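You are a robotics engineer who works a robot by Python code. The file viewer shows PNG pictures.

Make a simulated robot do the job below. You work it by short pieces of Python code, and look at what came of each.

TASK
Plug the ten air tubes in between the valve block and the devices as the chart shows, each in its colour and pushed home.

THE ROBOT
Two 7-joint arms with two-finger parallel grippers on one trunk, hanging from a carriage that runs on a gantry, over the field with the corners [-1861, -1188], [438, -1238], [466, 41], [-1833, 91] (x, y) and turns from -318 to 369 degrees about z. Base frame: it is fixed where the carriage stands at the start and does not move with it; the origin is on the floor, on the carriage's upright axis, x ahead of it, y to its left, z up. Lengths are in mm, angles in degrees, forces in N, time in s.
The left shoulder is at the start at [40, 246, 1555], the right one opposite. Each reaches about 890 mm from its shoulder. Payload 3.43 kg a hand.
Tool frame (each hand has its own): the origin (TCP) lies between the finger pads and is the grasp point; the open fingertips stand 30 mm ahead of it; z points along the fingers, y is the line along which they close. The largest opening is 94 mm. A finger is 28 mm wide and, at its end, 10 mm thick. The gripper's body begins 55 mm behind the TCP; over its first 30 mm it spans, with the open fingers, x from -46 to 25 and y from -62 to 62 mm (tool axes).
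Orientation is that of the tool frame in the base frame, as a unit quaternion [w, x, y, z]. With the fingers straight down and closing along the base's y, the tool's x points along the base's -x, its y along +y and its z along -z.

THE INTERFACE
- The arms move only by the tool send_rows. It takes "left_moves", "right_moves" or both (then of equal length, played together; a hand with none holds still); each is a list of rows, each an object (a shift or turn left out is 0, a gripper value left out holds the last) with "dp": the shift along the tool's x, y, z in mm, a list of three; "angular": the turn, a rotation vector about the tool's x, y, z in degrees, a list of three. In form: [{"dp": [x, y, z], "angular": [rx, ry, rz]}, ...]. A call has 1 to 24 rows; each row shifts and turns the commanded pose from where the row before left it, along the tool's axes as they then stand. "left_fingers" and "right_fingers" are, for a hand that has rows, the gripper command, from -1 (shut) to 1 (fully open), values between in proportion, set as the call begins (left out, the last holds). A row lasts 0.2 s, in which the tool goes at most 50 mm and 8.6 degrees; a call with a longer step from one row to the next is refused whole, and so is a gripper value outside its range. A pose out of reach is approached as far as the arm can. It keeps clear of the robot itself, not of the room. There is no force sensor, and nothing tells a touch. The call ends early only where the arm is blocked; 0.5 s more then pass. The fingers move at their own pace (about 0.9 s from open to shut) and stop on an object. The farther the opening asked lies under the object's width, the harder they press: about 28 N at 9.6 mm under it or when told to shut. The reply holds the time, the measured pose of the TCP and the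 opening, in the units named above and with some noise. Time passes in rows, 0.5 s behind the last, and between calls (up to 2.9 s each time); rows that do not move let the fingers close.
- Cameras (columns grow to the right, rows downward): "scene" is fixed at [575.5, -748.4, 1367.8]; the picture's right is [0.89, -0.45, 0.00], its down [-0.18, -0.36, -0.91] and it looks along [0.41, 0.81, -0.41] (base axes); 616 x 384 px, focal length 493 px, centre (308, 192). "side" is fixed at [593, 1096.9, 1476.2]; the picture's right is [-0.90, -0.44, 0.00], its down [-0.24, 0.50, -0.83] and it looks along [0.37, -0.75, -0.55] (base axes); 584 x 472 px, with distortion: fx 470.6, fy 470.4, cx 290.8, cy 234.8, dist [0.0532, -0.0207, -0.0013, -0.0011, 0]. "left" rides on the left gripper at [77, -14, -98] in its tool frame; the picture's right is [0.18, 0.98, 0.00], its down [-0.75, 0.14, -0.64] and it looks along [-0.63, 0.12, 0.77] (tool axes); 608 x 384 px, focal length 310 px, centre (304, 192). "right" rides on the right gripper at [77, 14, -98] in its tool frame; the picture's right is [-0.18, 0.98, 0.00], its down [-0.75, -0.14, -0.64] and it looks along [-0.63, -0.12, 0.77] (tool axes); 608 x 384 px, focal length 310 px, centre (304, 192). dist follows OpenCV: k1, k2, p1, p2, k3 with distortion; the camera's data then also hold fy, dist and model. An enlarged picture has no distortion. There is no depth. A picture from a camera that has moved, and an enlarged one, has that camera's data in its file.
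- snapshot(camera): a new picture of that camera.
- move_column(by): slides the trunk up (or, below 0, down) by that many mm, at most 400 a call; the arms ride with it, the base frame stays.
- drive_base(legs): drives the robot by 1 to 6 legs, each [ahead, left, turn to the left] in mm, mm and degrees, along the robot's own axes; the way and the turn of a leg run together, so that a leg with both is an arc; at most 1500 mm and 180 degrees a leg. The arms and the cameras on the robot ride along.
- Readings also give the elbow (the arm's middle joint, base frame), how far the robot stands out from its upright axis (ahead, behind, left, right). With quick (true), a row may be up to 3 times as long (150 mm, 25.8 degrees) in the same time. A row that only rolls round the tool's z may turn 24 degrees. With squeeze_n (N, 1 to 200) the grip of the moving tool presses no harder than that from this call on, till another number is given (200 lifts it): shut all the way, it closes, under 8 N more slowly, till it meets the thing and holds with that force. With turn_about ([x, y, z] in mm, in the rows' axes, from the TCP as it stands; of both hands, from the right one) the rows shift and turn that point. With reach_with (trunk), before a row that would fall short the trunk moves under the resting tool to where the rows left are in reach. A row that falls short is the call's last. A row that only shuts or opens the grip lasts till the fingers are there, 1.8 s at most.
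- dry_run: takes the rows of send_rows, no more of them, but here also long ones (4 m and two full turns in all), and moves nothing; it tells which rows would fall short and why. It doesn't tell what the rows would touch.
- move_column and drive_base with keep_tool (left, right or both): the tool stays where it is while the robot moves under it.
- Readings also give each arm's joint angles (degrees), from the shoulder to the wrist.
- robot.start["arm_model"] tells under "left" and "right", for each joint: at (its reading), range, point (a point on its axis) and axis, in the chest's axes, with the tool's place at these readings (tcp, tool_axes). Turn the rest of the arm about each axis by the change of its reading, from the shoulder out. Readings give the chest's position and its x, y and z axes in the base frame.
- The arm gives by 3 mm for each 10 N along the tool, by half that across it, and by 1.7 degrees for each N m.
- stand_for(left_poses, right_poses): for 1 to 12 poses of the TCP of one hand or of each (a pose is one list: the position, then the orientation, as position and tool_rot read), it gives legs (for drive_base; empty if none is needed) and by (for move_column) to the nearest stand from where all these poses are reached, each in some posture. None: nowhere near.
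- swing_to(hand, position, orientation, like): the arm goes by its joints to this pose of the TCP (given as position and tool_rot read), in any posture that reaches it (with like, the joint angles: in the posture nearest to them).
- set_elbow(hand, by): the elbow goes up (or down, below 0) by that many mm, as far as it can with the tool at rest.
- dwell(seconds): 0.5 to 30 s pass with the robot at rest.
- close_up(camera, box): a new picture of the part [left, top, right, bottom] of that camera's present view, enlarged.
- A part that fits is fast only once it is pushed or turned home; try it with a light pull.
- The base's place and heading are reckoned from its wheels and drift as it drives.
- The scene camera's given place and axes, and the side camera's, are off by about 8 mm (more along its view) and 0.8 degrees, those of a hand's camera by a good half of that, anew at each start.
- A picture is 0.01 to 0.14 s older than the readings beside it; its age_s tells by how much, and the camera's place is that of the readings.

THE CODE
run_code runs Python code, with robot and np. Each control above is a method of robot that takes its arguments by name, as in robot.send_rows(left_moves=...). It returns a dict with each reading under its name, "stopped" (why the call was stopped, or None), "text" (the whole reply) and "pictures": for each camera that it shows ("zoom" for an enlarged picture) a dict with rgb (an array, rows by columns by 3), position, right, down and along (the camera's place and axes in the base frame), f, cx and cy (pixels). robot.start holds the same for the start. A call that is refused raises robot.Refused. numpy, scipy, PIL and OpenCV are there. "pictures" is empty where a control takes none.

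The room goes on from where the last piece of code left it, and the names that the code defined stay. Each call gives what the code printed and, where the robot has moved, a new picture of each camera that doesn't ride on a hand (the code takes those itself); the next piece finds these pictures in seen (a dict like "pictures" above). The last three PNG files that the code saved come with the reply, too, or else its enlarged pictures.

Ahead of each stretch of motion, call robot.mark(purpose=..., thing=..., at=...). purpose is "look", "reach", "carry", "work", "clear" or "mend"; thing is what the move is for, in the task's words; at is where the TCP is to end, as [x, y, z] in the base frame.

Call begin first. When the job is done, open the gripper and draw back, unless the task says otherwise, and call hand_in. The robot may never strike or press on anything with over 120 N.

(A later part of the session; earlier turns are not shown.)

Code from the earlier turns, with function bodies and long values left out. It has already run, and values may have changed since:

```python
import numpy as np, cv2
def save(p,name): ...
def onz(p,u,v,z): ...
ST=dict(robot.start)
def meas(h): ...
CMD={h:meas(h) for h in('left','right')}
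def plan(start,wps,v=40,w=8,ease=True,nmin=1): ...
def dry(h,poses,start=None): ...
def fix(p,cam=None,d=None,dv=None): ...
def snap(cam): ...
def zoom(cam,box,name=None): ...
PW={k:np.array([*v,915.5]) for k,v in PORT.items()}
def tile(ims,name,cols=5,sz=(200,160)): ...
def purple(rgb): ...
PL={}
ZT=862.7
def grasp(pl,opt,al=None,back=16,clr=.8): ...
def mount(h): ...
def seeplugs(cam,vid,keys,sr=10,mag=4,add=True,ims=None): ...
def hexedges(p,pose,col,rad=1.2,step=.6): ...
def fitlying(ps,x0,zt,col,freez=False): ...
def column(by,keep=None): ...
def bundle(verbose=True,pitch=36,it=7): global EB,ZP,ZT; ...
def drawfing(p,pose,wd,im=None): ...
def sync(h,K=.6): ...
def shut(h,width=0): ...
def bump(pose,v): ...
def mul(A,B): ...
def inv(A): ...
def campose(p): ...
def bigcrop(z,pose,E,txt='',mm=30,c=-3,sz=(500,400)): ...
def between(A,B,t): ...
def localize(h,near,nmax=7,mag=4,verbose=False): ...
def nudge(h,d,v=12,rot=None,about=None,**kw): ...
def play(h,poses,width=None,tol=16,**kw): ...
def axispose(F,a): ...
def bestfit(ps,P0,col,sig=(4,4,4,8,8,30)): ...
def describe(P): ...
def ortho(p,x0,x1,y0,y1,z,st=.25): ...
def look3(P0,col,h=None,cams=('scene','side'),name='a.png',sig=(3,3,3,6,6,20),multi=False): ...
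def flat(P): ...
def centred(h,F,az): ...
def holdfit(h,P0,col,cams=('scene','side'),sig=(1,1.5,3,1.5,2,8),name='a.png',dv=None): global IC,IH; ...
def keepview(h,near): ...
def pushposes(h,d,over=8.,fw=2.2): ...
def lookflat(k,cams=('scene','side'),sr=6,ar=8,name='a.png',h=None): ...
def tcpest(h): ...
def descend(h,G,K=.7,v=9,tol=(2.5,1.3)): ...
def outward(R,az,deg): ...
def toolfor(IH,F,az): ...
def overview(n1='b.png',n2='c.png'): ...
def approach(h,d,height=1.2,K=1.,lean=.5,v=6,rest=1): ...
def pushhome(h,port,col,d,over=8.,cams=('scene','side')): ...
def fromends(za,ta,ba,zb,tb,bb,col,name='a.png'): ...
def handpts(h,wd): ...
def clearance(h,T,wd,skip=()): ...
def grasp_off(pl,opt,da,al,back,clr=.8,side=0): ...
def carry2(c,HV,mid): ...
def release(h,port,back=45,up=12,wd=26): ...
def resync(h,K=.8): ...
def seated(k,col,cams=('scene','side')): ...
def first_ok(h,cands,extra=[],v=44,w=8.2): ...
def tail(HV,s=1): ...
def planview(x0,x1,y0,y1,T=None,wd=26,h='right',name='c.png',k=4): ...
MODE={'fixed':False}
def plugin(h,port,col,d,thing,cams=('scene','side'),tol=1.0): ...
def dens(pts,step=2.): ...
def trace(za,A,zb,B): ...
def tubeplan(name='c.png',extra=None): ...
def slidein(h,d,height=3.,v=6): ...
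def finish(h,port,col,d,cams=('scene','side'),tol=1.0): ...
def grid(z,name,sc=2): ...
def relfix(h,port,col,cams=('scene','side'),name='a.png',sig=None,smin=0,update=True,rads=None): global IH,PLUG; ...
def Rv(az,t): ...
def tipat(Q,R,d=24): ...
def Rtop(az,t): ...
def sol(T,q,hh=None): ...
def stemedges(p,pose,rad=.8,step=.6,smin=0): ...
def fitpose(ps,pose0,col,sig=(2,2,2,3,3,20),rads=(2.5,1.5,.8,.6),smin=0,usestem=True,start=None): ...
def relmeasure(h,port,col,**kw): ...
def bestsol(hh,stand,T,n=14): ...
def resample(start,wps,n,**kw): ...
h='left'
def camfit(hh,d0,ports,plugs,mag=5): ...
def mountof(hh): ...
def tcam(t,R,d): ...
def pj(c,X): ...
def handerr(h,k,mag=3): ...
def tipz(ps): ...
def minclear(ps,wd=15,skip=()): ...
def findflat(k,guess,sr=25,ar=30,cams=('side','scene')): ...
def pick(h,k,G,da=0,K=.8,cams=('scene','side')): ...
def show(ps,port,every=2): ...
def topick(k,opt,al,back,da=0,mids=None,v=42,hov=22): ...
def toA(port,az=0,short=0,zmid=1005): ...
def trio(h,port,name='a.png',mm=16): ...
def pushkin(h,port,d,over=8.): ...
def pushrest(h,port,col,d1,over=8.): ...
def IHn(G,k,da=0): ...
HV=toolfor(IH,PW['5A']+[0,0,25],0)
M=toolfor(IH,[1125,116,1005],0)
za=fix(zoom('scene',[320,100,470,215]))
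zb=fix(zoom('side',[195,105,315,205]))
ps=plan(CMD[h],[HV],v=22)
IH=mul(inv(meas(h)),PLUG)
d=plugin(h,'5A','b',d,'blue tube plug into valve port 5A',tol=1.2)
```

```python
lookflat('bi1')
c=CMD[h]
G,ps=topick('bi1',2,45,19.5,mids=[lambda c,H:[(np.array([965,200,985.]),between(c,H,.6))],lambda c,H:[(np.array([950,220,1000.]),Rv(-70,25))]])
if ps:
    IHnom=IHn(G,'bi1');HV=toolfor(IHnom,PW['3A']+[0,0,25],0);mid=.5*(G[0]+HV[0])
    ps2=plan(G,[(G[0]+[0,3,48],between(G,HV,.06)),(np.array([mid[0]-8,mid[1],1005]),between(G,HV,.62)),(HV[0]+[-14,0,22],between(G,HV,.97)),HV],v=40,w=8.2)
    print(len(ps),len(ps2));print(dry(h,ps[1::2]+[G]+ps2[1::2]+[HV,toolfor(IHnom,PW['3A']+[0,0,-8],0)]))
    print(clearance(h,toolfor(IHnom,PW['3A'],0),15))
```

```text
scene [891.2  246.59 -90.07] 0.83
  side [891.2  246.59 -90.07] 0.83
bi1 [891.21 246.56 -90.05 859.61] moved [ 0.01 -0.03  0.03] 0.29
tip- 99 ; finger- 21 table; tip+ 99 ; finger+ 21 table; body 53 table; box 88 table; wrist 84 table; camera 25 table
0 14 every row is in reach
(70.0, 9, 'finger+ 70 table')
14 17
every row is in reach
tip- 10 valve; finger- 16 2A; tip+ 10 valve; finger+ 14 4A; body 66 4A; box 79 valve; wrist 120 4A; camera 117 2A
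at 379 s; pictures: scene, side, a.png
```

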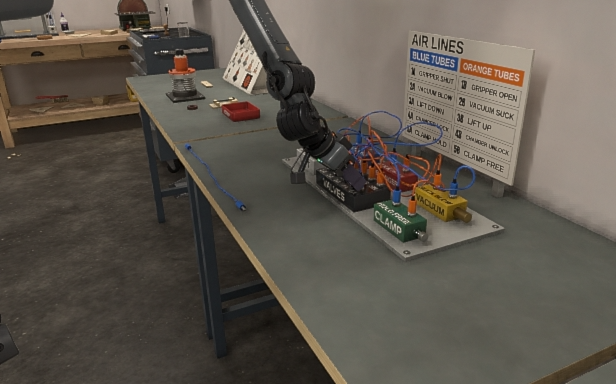

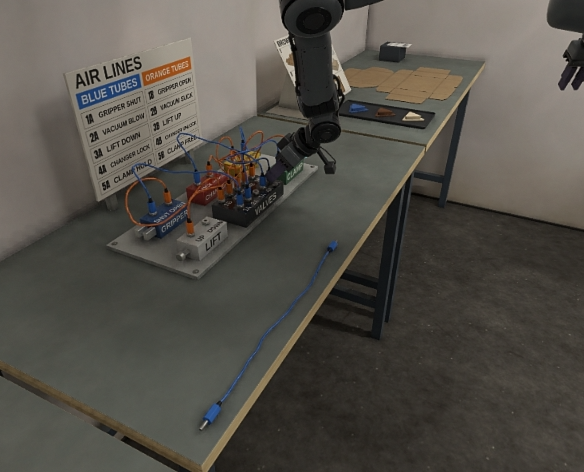

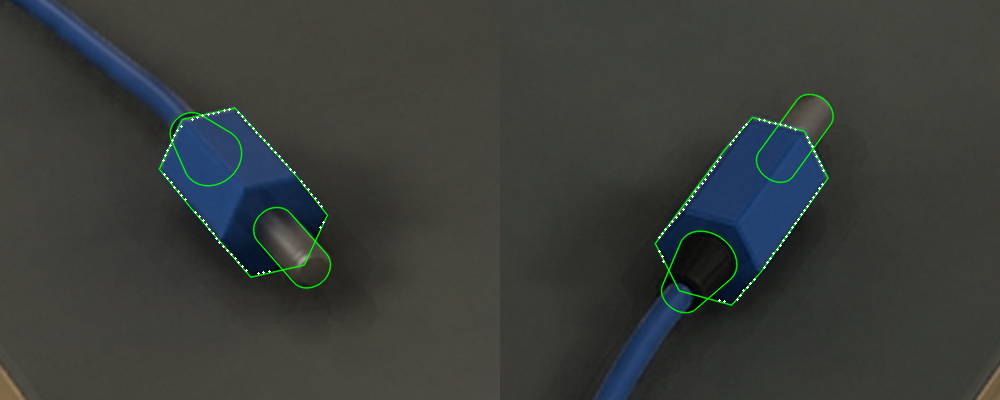

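```python
B=release(h,'5A',back=45,up=22,wd=25)
play(h,ps[:2])
robot.mark(purpose='reach',thing='near plug of the last blue tube',at=G[0].round(1).tolist())
play(h,ps[2:]+[ps[-1]])
print(tcpest(h)-CMD[h][0], handerr(h,'bi1')-CMD[h][0])
tile(seated('5A','b'),'a.png',2,(350,350))
za=fix(zoom('scene',[320,100,470,215]));zb=fix(zoom('side',[195,125,315,225]));grid(za,'b.png');grid(zb,'c.png')
```

```text
grip 380.2 24.5 [-1.33  3.37 -0.65]
left t 381.1 at [1078.9  119.3 1014.5] err [2.12 4.59 0.28] rot [-0.1, -0.19, -0.03] w 24.5 q [71.0, 68.4, -116.1, 107.3, -23.6, -54.5, 142.3]
left t 383.9 at [887.  277.7 912.5] err [-4.23  0.33 -1.13] rot [-0.26, -0.18, 0.03] w 24.5 q [37.8, 80.9, -124.8, 89.1, 28.6, 26.6, 47.7]
[-4.17 -0.23 -0.75] [-5.04  0.21  0.62]
5A face above collar -0.06 (sd 0.12) xy [-0.09  0.24] lean [-0.33 -0.14]
at 384 s; pictures: scene, side, a.png, b.png, c.png
```

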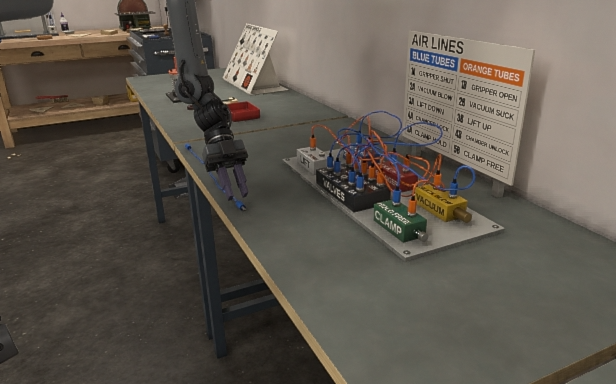

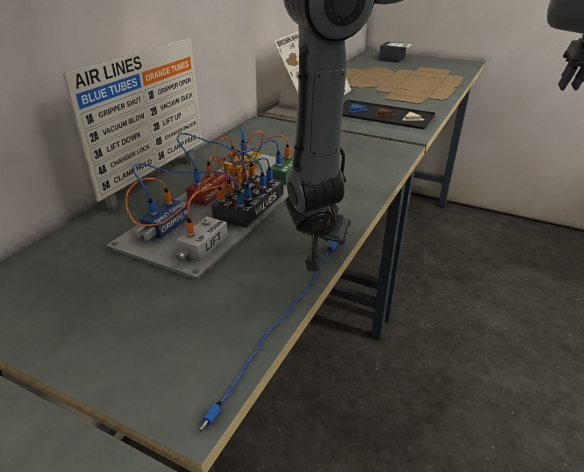

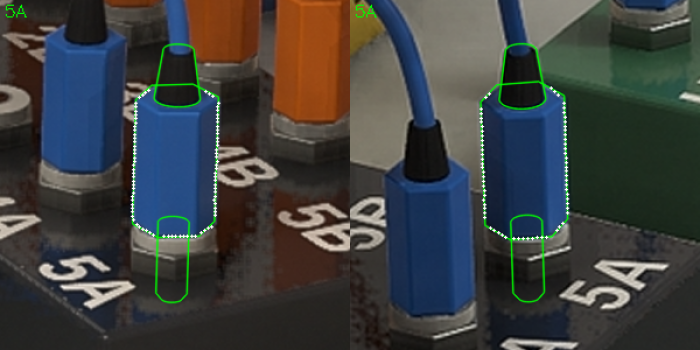

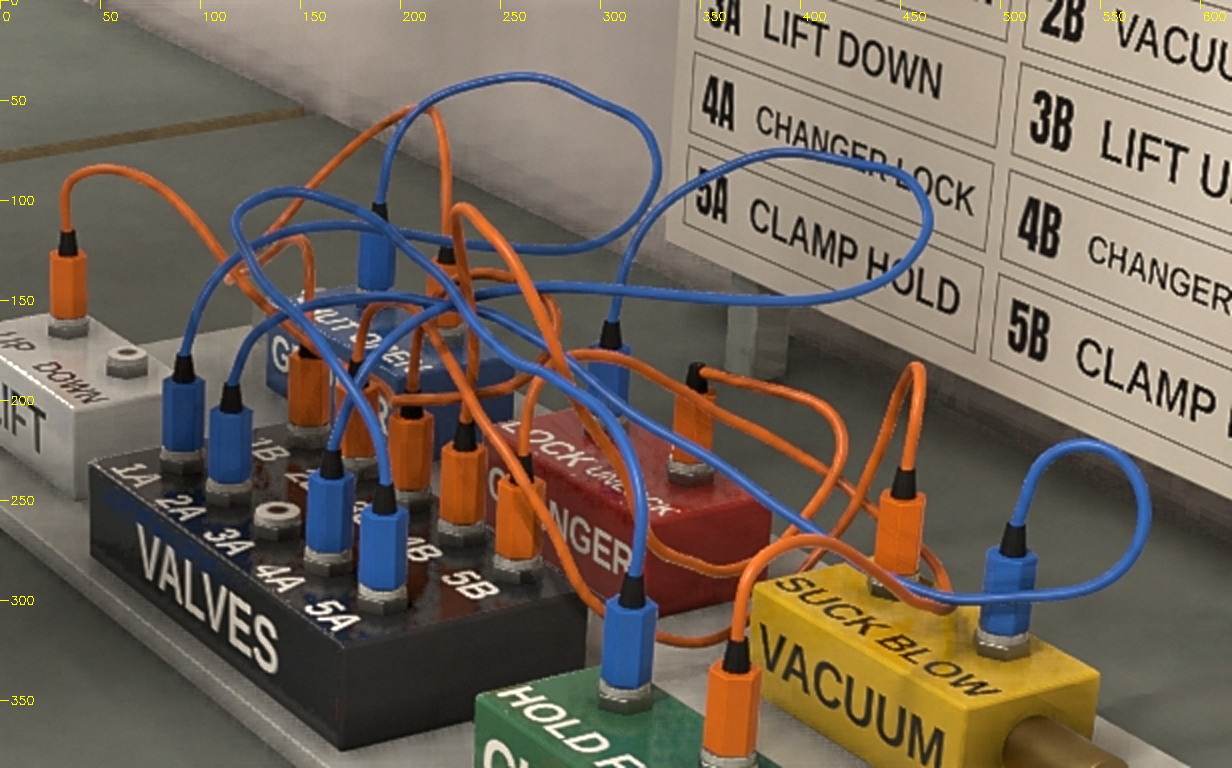

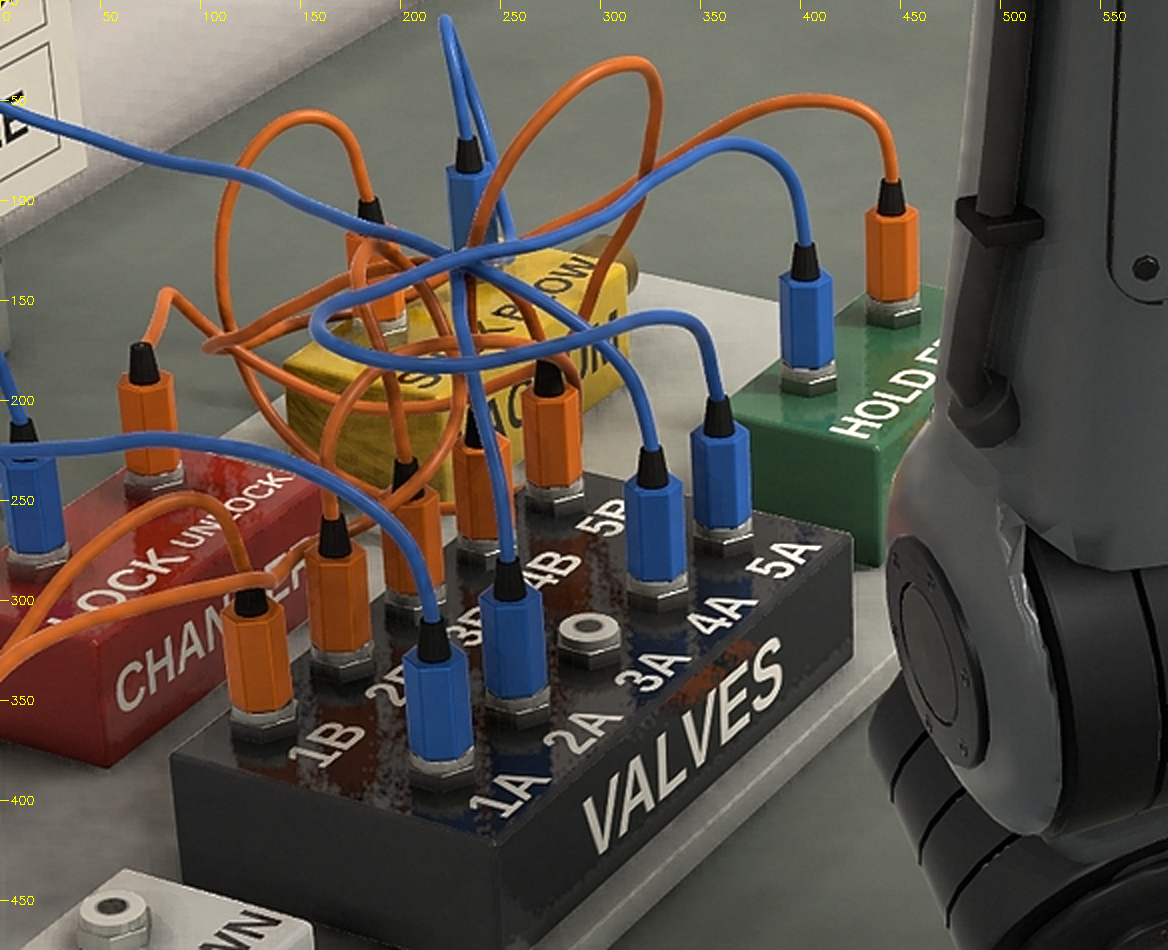

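```python
A=np.array([(387,484),(378,420),(345,375),(300,325),(258,275),(237,225),(250,200),(290,190),(340,204),(400,238),(450,285),(490,340),(540,368),(595,402),(628,455),(640,520),(635,574)])/2
B=np.array([(719,395),(708,340),(675,317),(630,322),(560,345),(480,364),(400,365),(340,350),(317,322),(345,297),(400,278),(460,257),(530,242),(600,218),(670,170),(735,144),(785,170),(804,240)])/2
X5=trace(za,A,zb,B);print(len(X5)*4);print(X5[::4].round())
P=pick(h,'bi1',G,K=.85)
```

```text
452
[[1128.  114.  956.]
 [1128.  119.  971.]
 [1126.  131.  981.]
 [1123.  144.  990.]
 [1121.  159.  996.]
 [1121.  174. 1001.]
 [1123.  190. 1003.]
 [1127.  205. 1005.]
 [1132.  220. 1007.]
 [1139.  234. 1010.]
 [1150.  245. 1013.]
 [1165.  244. 1015.]
 [1176.  233. 1013.]
 [1184.  219. 1009.]
 [1182.  204. 1009.]
 [1184.  189. 1005.]
 [1183.  173. 1002.]
 [1179.  158. 1002.]
 [1175.  143.  999.]
 [1171.  127.  997.]
 [1168.  112.  995.]
 [1161.   98. 1000.]
 [1160.   83. 1001.]
 [1162.   68.  999.]
 [1167.   53.  994.]
 [1163.   38.  992.]
 [1159.   25.  984.]
 [1156.   15.  972.]
 [1154.   13.  957.]]
left t 384.9 at [894.  277.  890.7] err [ 2.77 -0.37 -0.93] rot [-0.26, -0.12, 0.18] w 24.5 q [34.6, 76.5, -123.9, 83.0, 32.2, 27.4, 51.1]
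  off: along 0.1 side 3.4 up -0.3
  by hand camera [2.42 0.21 0.09]
grip 385.9 14.6 [ 2.67 -0.37 -0.93]
front [893.02 246.62 866.77] h 7.1 az -90.1 pitch 0.8 roll 0.1
  hand view off by [ 0.63 -1.54  0.3  -0.14 -0.08 -1.19]
  in tool [-4.4  -0.88 38.42] [-0.71 -0.    0.7 ] -45.60873156372954
at 386 s; pictures: scene, side, a.png
```

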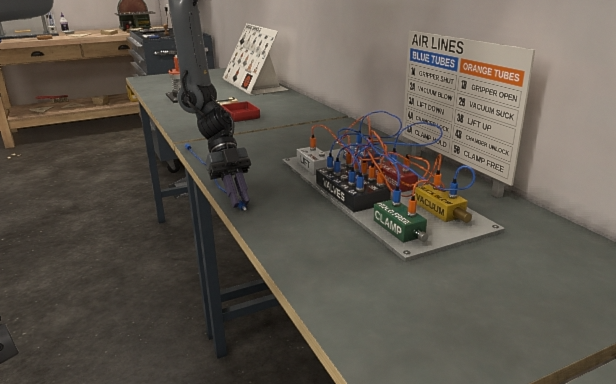

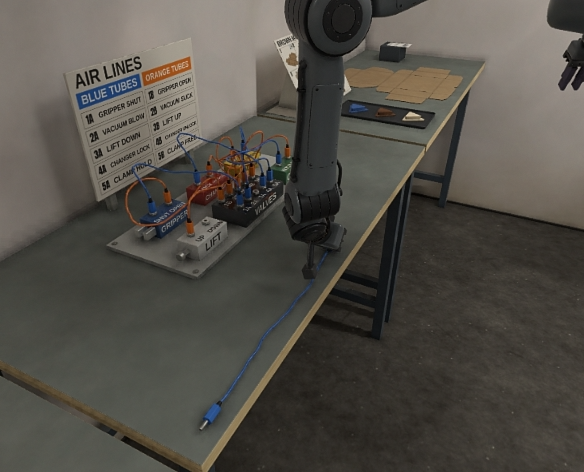

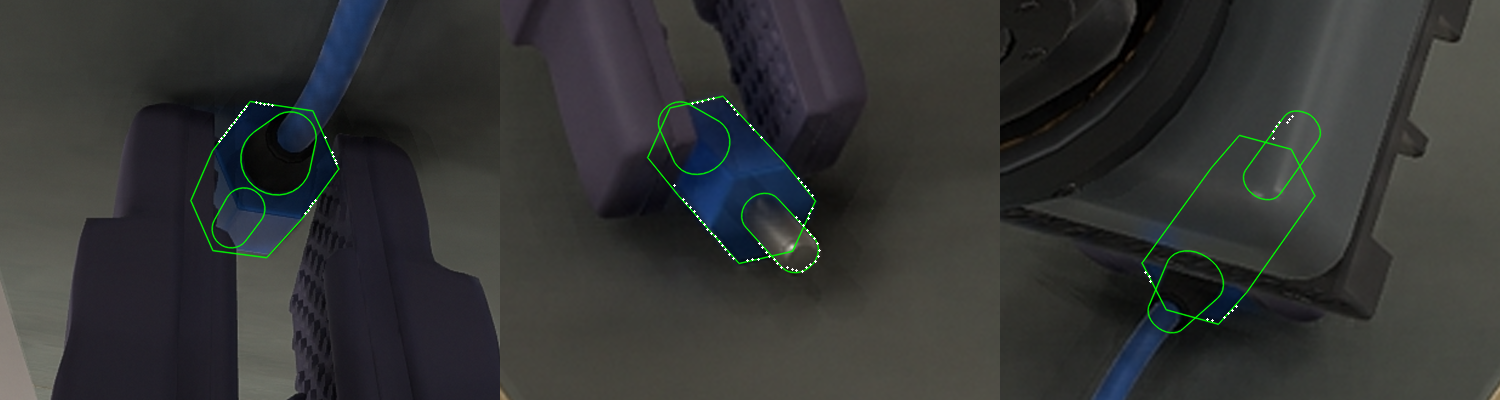

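```python
resync(h,.5);c=CMD[h];HV=toolfor(IH,PW['3A']+[0,0,25],0);mid=.5*(c[0]+HV[0])
cands=[[(c[0]+[0,3,48],between(c,HV,.06)),(np.array([mid[0]-25,mid[1],zm]),between(c,HV,f)),(HV[0]+[-48,0,13],between(c,HV,.97)),(HV[0]+[-16,0,3],HV[1]),HV] for zm,f in((995,.62),(1020,.55),(1005,.8))]
ps=first_ok(h,cands,[toolfor(IH,PW['3A']+[0,0,-8],0)],v=40)
print(minclear(ps[1:]))
for T in ps[-8:]:
    P=mul(T,IH);print((P[0]+16*P[1][:,2]).round(),(P[0]-36*P[1][:,2]).round(),clearance(h,T,15))
```

```text
0 17 every row is in reach
(14.0, 15, 'tip+ 14 4A')
[979. 217. 945.] [995. 243. 987.] tip- 99 ; finger- 124 table; tip+ 99 ; finger+ 134 table; body 165 table; box 171 table; wrist 217 2A; camera 178 1A
[994. 211. 945.] [1009.  233.  989.] tip- 99 ; finger- 123 table; tip+ 99 ; finger+ 129 2A; body 162 table; box 165 table; wrist 213 table; camera 177 1A
[1010.  203.  943.] [1022.  220.  991.] tip- 98 valve; finger- 122 table; tip+ 96 valve; finger+ 121 2A; body 159 table; box 158 table; wrist 206 table; camera 177 1A
[1028.  195.  942.] [1038.  207.  992.] tip- 87 valve; finger- 111 2A; tip+ 87 valve; finger+ 109 4A; body 153 4A; box 151 table; wrist 199 table; camera 175 1A
[1049.  189.  941.] [1055.  196.  992.] tip- 71 2A; finger- 96 2A; tip+ 70 4A; finger+ 93 4A; body 142 4A; box 143 table; wrist 191 table; camera 171 2A
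[1074.  187.  939.] [1077.  189.  991.] tip- 50 2A; finger- 77 2A; tip+ 49 4A; finger+ 75 4A; body 128 4A; box 135 table; wrist 182 table; camera 165 2A
[1111.  188.  930.] [1111.  188.  982.] tip- 21 2A; finger- 44 2A; tip+ 20 4A; finger+ 43 4A; body 97 4A; box 104 4A; wrist 152 4A; camera 147 2A
[1129.  188.  927.] [1129.  188.  979.] tip- 14 2A; finger- 30 2A; tip+ 14 4A; finger+ 29 4A; body 82 4A; box 87 4A; wrist 137 4A; camera 141 2A
at 386 s; pictures: scene, side
```

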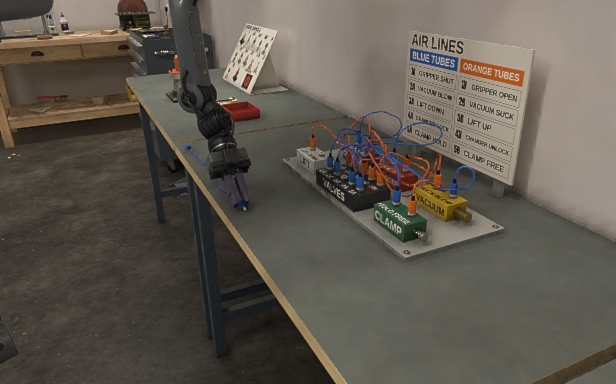

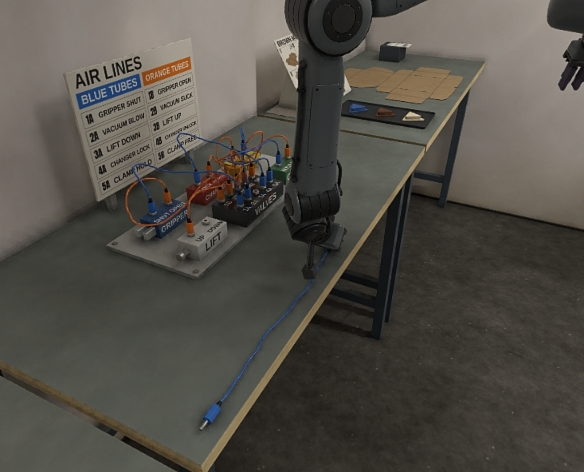

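```python
robot.mark(purpose='carry',thing='last blue tube plug to valve port 3A',at=HV[0].round(1).tolist())
play(h,ps[:-2])
resync(h,.6)
pp=plan(CMD[h],[(HV[0]+[-16,0,4],HV[1]),HV],v=20);play(h,pp+[pp[-1]])
MODE['nohand']=True
d=relmeasure(h,'3A','b');print(d)
trio(h,'3A','b.png')
```

```text
left t 389.4 at [1051.6  190.1  988.7] err [-0.37  3.03  2.04] rot [0.21, -0.05, 0.11] w 14.6 q [50.5, 77.3, -106.0, 109.5, 0.3, -55.5, -54.0]
left t 390.6 at [1104.3  187.2  971.8] err [-0.14  0.25 -1.2 ] rot [-0.26, 0.18, 0.35] w 14.6 q [51.1, 72.6, -105.1, 99.1, 0.8, -51.0, -57.9]
  fixed [0.33 0.05 6.13] shift [-0.55 -0.79  1.59 -0.04 -0.26  0.02] [36, 39] lean [ 0.08 -0.15]
[0.33 0.05 6.13]
at 391 s; pictures: scene, side, a.png, b.png
```

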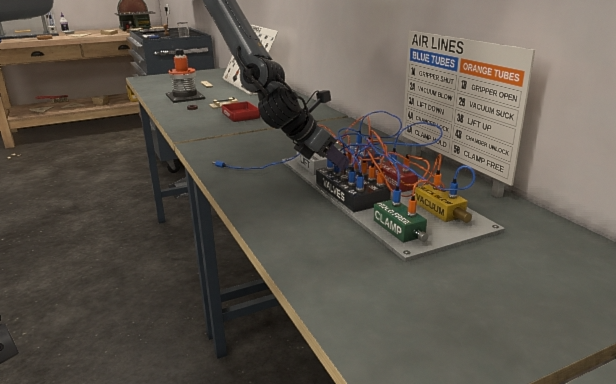

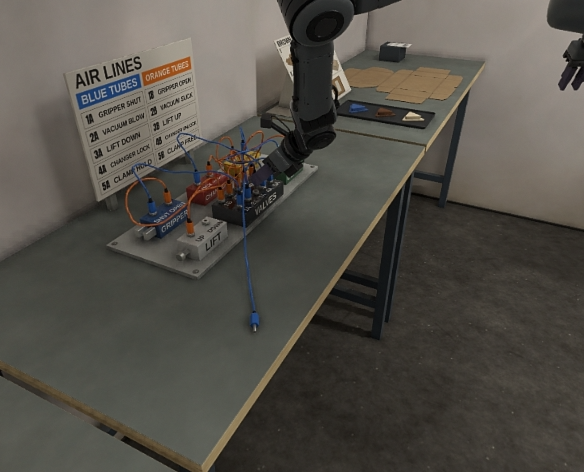

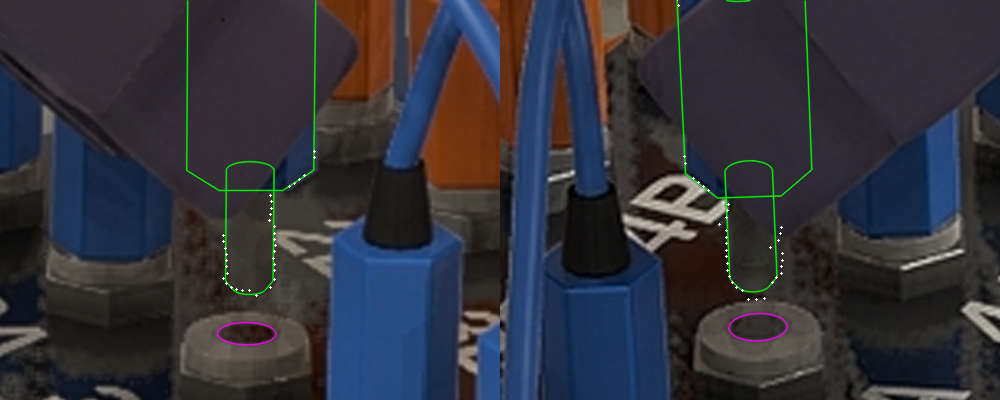

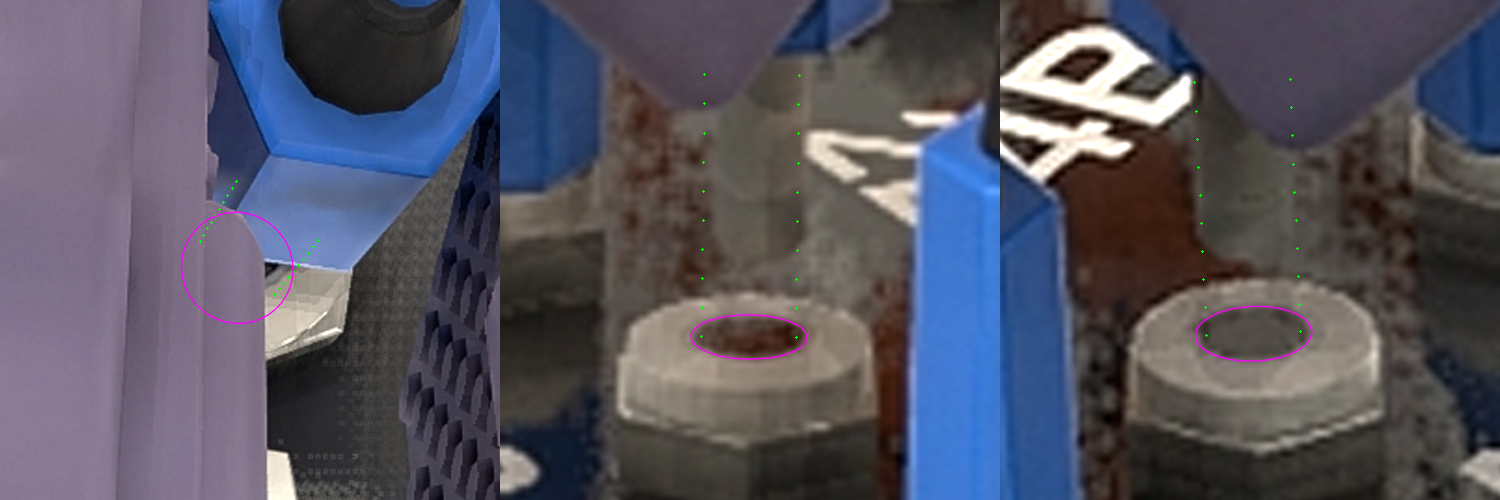

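```python
IH=mul(inv(meas(h)),PLUG)
d=plugin(h,'3A','b',d,'blue tube plug into valve port 3A',tol=1.2);print(d)
trio(h,'3A','b.png')
```

```text
left t 391.3 at [1106.   186.   967.5] err [ 1.77 -0.85 -1.59] rot [-0.33, 0.13, 0.35] w 14.6 q [50.7, 72.0, -105.3, 98.2, 1.4, -50.8, -57.9]
  fixed [ 0.62 -0.23  1.19] shift [ 1.45  0.91  0.64 -0.07 -0.17 -0.02] [43, 42] lean [ 0.25 -0.09]
left t 392.2 at [1104.8  186.9  960.9] err [ 1.13 -0.16 -0.01] rot [-0.18, 0.18, 0.29] w 14.6 q [50.2, 71.2, -105.5, 97.2, 2.1, -50.6, -58.0]
  entered: asked 8.2 went 6.6
  fixed [-0.21  0.21 -5.05] shift [ 1.03  0.36  0.26 -0.01 -0.12 -0.01] [10, 10] lean [0.16 0.01]
left t 393.5 at [1104.7  187.1  949.6] err [1.03 0.04 7.64] rot [-0.18, -0.85, 0.29] w 14.6 q [48.9, 69.2, -106.6, 94.9, 5.9, -50.7, -59.2]
  fixed [  0.83   0.15 -16.22] shift [ 0.7   0.11  0.57  0.02  0.08 -0.02] [9, 11] lean [ 0.99 -0.02]
left t 394.1 at [1105.1  187.1  950. ] err [ 1.43  0.04 -2.16] rot [-0.03, -0.23, 0.23] w 14.6 q [49.1, 69.7, -106.0, 95.1, 4.3, -50.3, -58.7]
  fixed [  0.67   0.18 -16.19] shift [ 0.75  0.04  0.67  0.02  0.09 -0.03] [11, 10] lean [0.36 0.13]
HOME 3A
[  0.67   0.18 -16.19]
at 394 s; pictures: scene, side, a.png, b.png
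```

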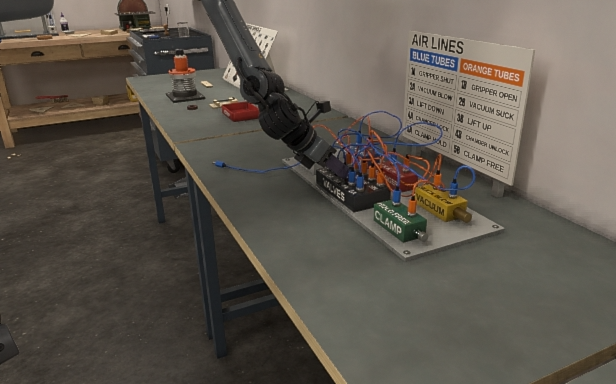

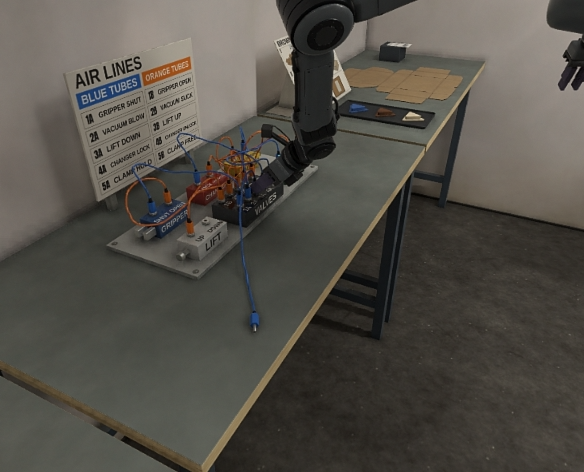

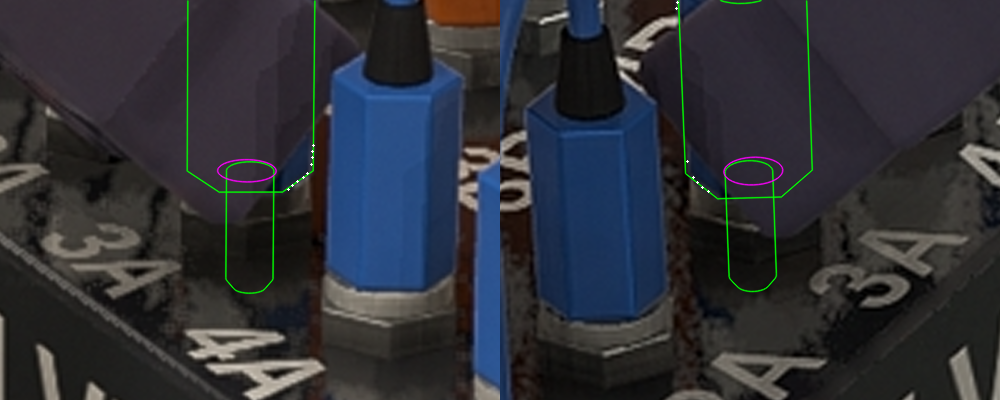

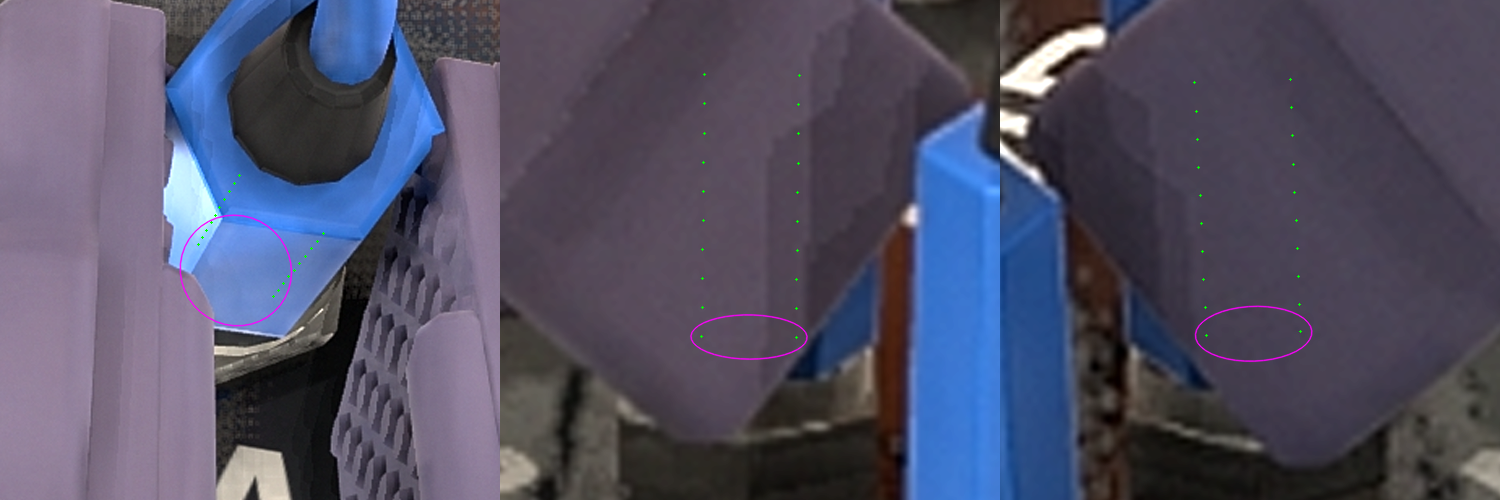

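```python
g=onz(fix(snap('side')),254,326,ZT+7);print(g)
findflat('bo1',[g[0],g[1],118])
za=fix(zoom('scene',[205,90,385,202]));zb=fix(zoom('side',[150,150,380,336]));grid(za,'a.png');grid(zb,'c.png')
```

```text
[924.27 557.64 866.71]
coarse [924.27 555.64 120.  ] 0.84
  side [924.27 555.64 120.  ] 0.87
  scene [924.27 555.64 120.  ] 0.74
bo1 [924.3  555.83 120.75 859.64] moved [0.03 0.19 0.75] 0.27
at 394 s; pictures: b.png, a.png, c.png
```

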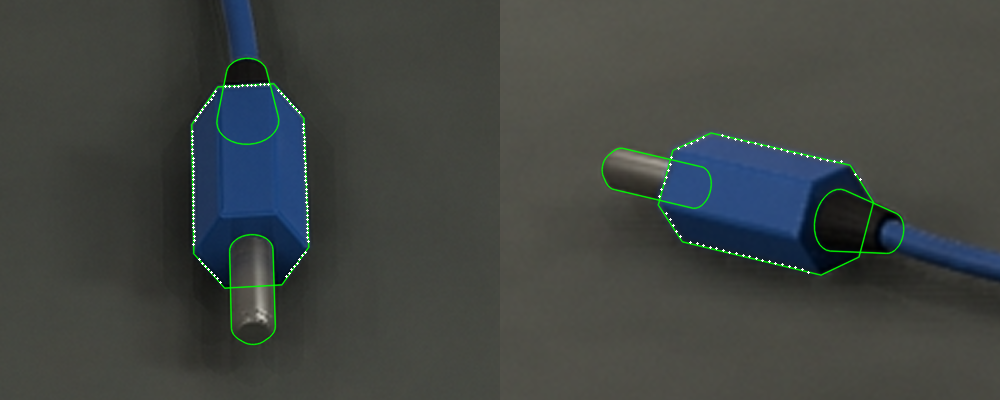

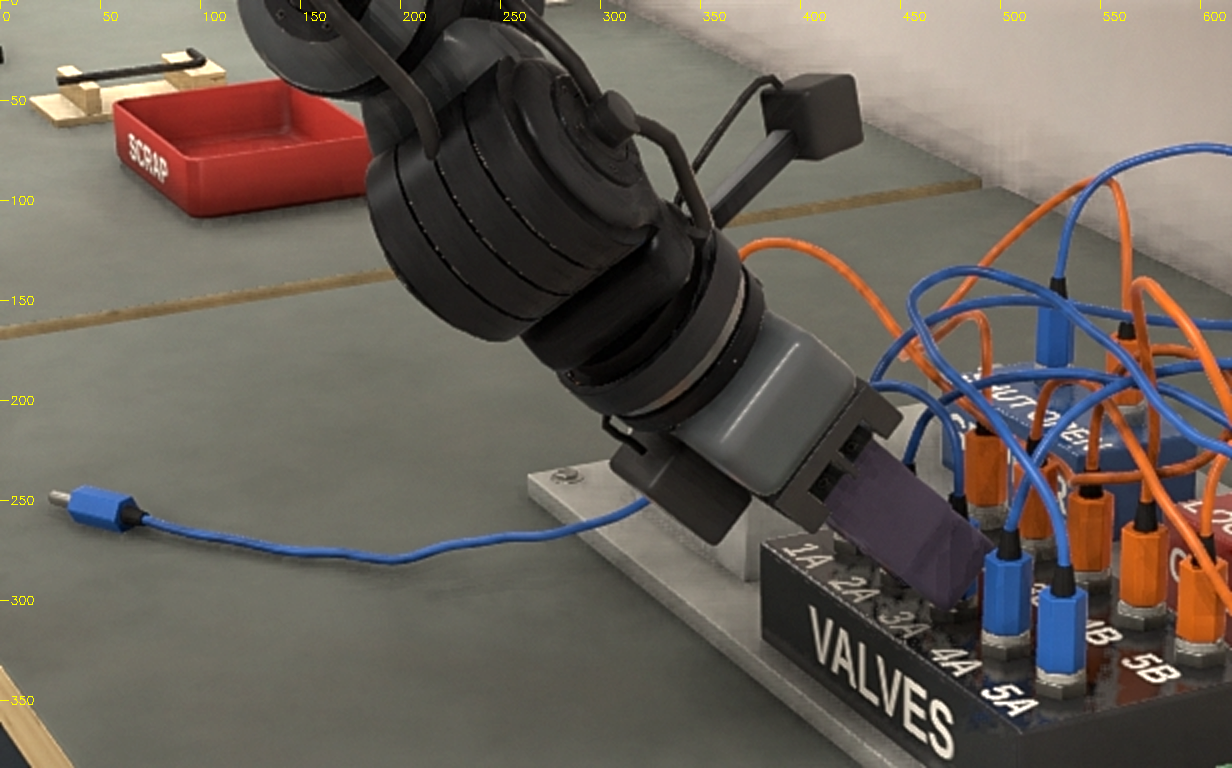

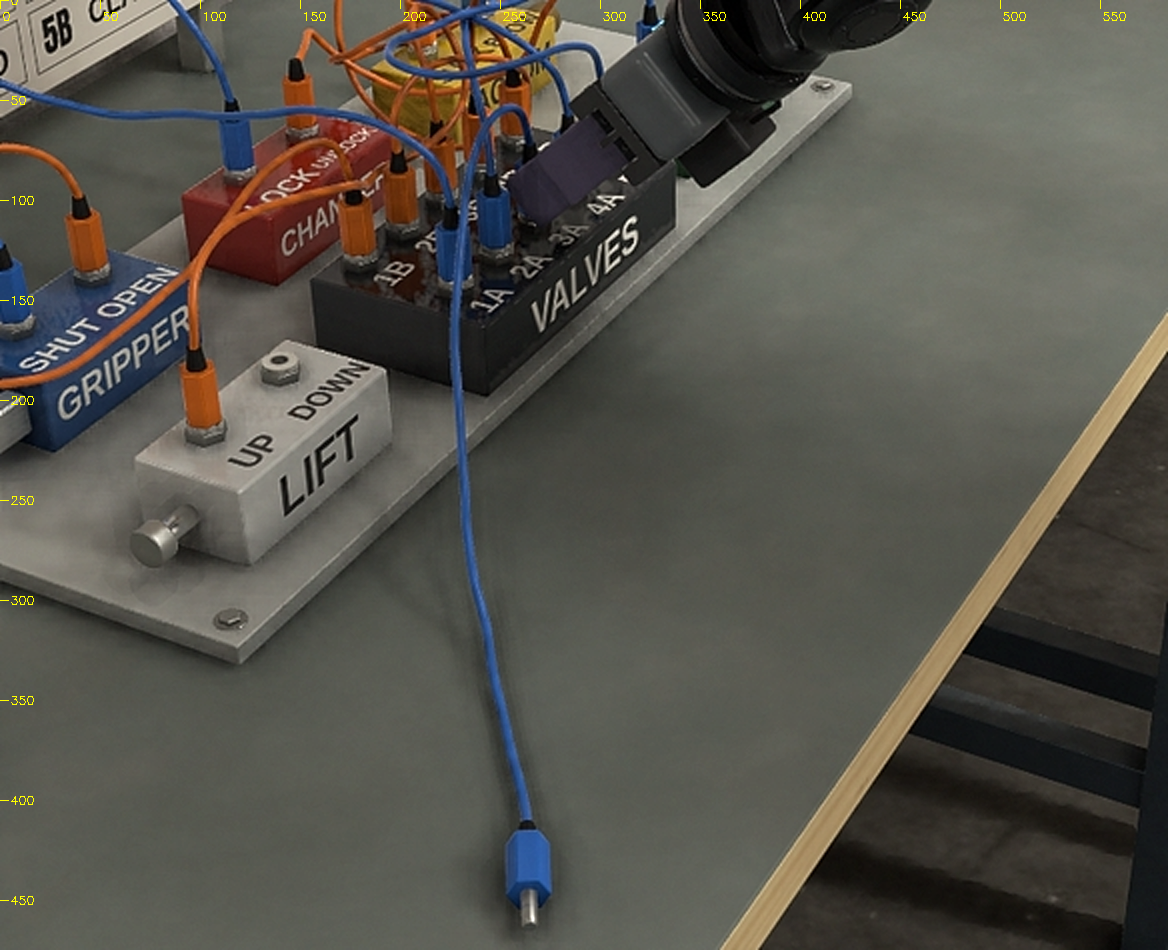

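```python
c=CMD[h]
for al in (50,45):
    G=grasp_off(PL['bo1'],1,0,al,17);H=(G[0]+[0,0,20],G[1]);print(clearance(h,G,26,skip=('bo1',)))
    W1=(c[0]-c[1][:,2]*24+[0,0,5],c[1]);B=(c[0]-c[1][:,2]*70+[-8,0,15],between(c,H,.03))
    cands=[[W1,B,(np.array([985,290,1030.]),Rtop(55,42)),(np.array([955,450,975.]),Rtop(105,46)),H],
           [W1,B,(np.array([985,290,1030.]),Rtop(50,25)),(np.array([955,450,975.]),Rtop(105,40)),H]]
    ps=first_ok(h,cands,[G],v=44)
    if ps:
        print(minclear(ps[2:-1],26,skip=('bo1','3A')))
        IHnom=IHn(G,'bo1')
        for az in (0,15,-15,30):
            W=toolfor(IHnom,[1130,385,1100],az);HV=toolfor(IHnom,PW['DOWN']+[0,0,25],az)
            ps2=plan(G,[(G[0]+[14,-26,46],between(G,W,.2)),(np.array([1020,440,1060.]),between(G,W,.65)),W],v=40,w=8.2)
            print(az,len(ps2),dry(h,ps[1::3]+[H,G]+ps2[1::2]+[W,HV,toolfor(IHnom,PW['DOWN']+[0,0,-8],az)])[:300]);print('   ',clearance(h,toolfor(IHnom,PW['DOWN'],az),15))
```

```text
tip- 99 ; finger- 19 table; tip+ 99 ; finger+ 19 table; body 47 table; box 31 table; wrist 74 table; camera 146 table
0 18 every row is in reach
(52.0, 14, 'finger+ 52 table')
0 14 every row is in reach
    tip- 9 lift; finger- 31 lift; tip+ 9 lift; finger+ 28 UP; body 65 UP; box 73 UP; wrist 118 1A; camera 93 table
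15 15 every row is in reach
    tip- 9 lift; finger- 31 lift; tip+ 9 lift; finger+ 31 lift; body 46 1A; box 80 UP; wrist 98 1A; camera 85 valve
-15 13 every row is in reach
    tip- 9 lift; finger- 31 lift; tip+ 9 lift; finger+ 24 UP; body 56 UP; box 66 UP; wrist 112 UP; camera 93 table
30 16 every row is in reach
    tip- 9 lift; finger- 31 lift; tip+ 9 lift; finger+ 31 lift; body 27 1A; box 80 1A; wrist 78 1A; camera 68 valve
tip- 99 ; finger- 21 table; tip+ 99 ; finger+ 21 table; body 53 table; box 38 table; wrist 84 table; camera 150 table
0 18 every row is in reach
(54.0, 14, 'finger+ 54 table')
0 14 every row is in reach
    tip- 7 lift; finger- 28 lift; tip+ 7 lift; finger+ 28 lift; body 64 1A; box 74 UP; wrist 117 1A; camera 79 table
15 15 every row is in reach
    tip- 7 lift; finger- 28 lift; tip+ 7 lift; finger+ 28 lift; body 44 1A; box 82 UP; wrist 95 1A; camera 79 table
-15 13 every row is in reach
    tip- 7 lift; finger- 28 lift; tip+ 7 lift; finger+ 24 UP; body 55 UP; box 65 UP; wrist 111 UP; camera 79 table
30 16 every row is in reach
    tip- 7 lift; finger- 28 lift; tip+ 7 lift; finger+ 28 lift; body 22 1A; box 75 1A; wrist 74 1A; camera 60 valve
at 394 s; pictures: scene, side
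```

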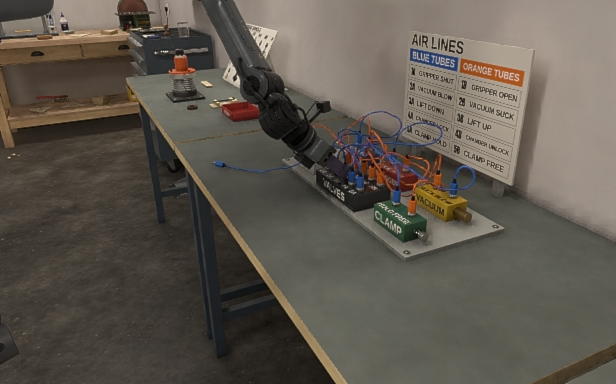

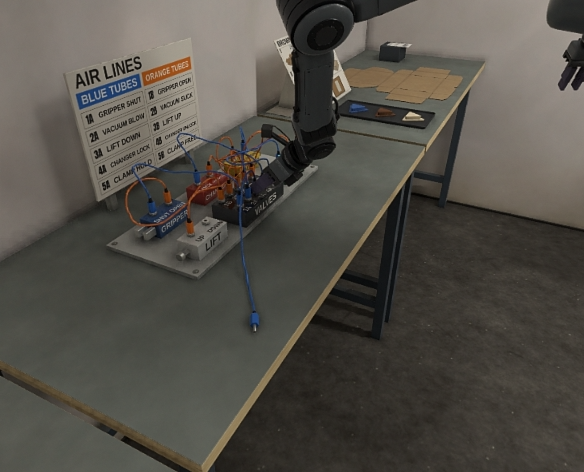

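```python
c=CMD[h];G=grasp_off(PL['bo1'],1,0,50,17);H=(G[0]+[0,0,20],G[1])
W1=(c[0]-c[1][:,2]*24+[0,0,5],c[1]);B=(c[0]-c[1][:,2]*70+[-8,0,15],between(c,H,.03))
ps=first_ok(h,[[W1,B,(np.array([985,290,1030.]),Rtop(55,42)),(np.array([955,450,975.]),Rtop(105,46)),H]],[G],v=44)
robot.mark(purpose='clear',thing='plug in 3A',at=ps[2][0].round(1).tolist());shut(h,25)
play(h,ps[:3])
robot.mark(purpose='reach',thing='far plug of the last blue tube',at=G[0].round(1).tolist())
play(h,ps[3:]+[ps[-1]])
lookflat('bo1',name='b.png')
print(tcpest(h)-CMD[h][0], handerr(h,'bo1')-CMD[h][0])
tile(seated('3A','b'),'a.png',2,(350,350));save(snap(h),'c.png')
```

```text
0 18 every row is in reach
grip 395.0 24.8 [ 1.23 -0.36 -1.56]
left t 396.1 at [1036.6  188.5 1018.1] err [ 0.58 -0.2  -1.  ] rot [-0.03, -0.36, -0.29] w 24.8 q [48.4, 78.0, -99.6, 115.9, -9.7, -67.6, -46.1]
left t 401.1 at [938.7 531.8 907.2] err [-1.44  2.6  -3.32] rot [0.16, 0.27, 0.02] w 24.8 q [-17.8, 32.7, 23.1, 65.9, -3.6, -97.0, -47.8]
  scene [924.3  554.83 120.75] 0.45
  side [924.3  555.83 120.75] 0.9
bo1 [924.22 555.93 120.73 859.71] moved [-0.08  0.1  -0.02] 0.23
[-1.15  2.9  -3.77] [-1.58  2.86 -3.62]
3A face above collar -0.01 (sd 0.24) xy [ 0.15 -0.11] lean [-0.52  0.85]
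at 401 s; pictures: scene, side, b.png, a.png, c.png
```

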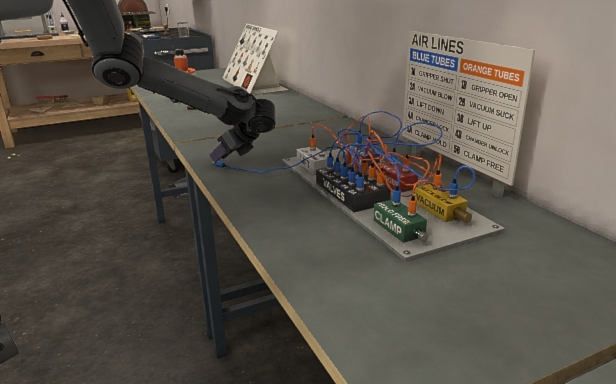

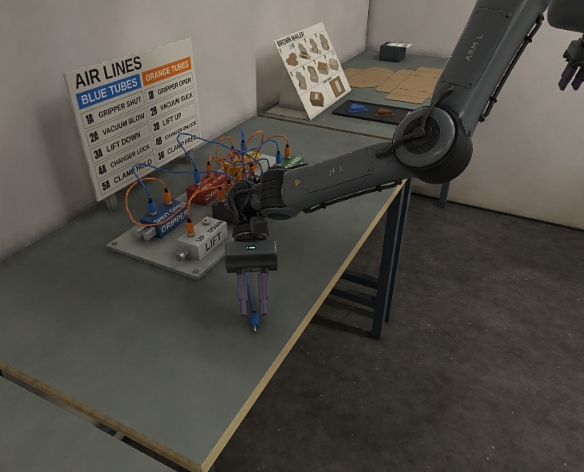

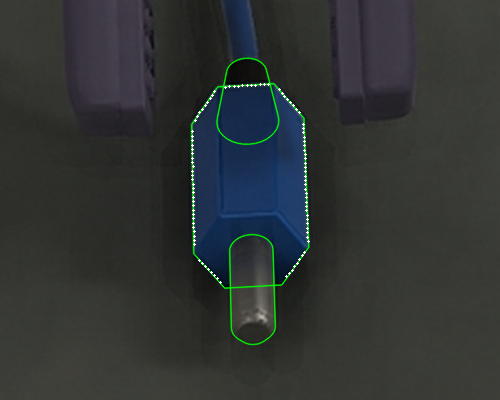

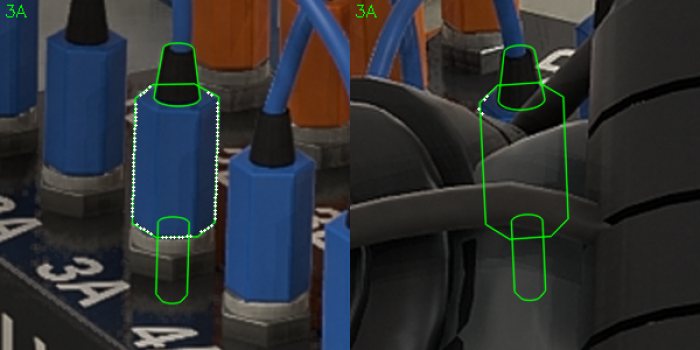

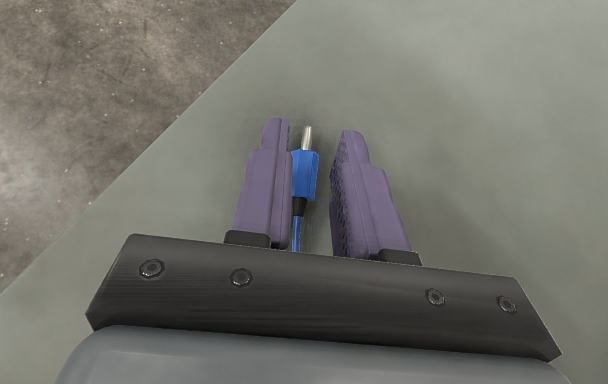

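```python
IHnom=IHn(G,'bo1');az=0
W=toolfor(IHnom,[1130,385,1100],az);HV=toolfor(IHnom,PW['DOWN']+[0,0,25],az)
ps2=plan(G,[(G[0]+[14,-26,46],between(G,W,.2)),(np.array([1020,440,1060.]),between(G,W,.65)),W],v=40,w=8.2)
t=dry(h,[G]+ps2+[HV,toolfor(IHnom,PW['DOWN']+[0,0,-8],az)]);print(t);print(ST['left_elbow'] if 'left_elbow' in ST else [k for k in ST])
P=pick(h,'bo1',G,K=.7)
```

```text
every row is in reach
[693.4, 399.1, 1196.7]
left t 401.9 at [940.5 526.8 891.4] err [ 0.36 -2.4   0.88] rot [0.11, 0.18, -0.0] w 24.8 q [-15.6, 32.8, 20.5, 62.5, -3.3, -95.1, -46.6]
  off: along -2.9 side -0.8 up 1.4
  by hand camera [ 0.56 -3.66  0.89]
left t 402.6 at [938.9 529.1 890.5] err [ 0.38 -2.82  0.91] rot [-0.02, 0.13, -0.21] w 24.8 q [-16.0, 32.8, 20.8, 62.4, -3.3, -94.7, -46.7]
grip 403.3 14.7 [ 0.18 -2.72  0.81]
front [922.23 554.23 866.67] h 7.0 az 122.0 pitch 0.7 roll 0.2
  hand view off by [ 0.74 -0.21  0.74  0.07 -0.39 -0.56]
  in tool [ 1.03 -1.41 38.18] [ 0.65 -0.03  0.76] 40.69571350153391
at 403 s; pictures: scene, side, a.png
```

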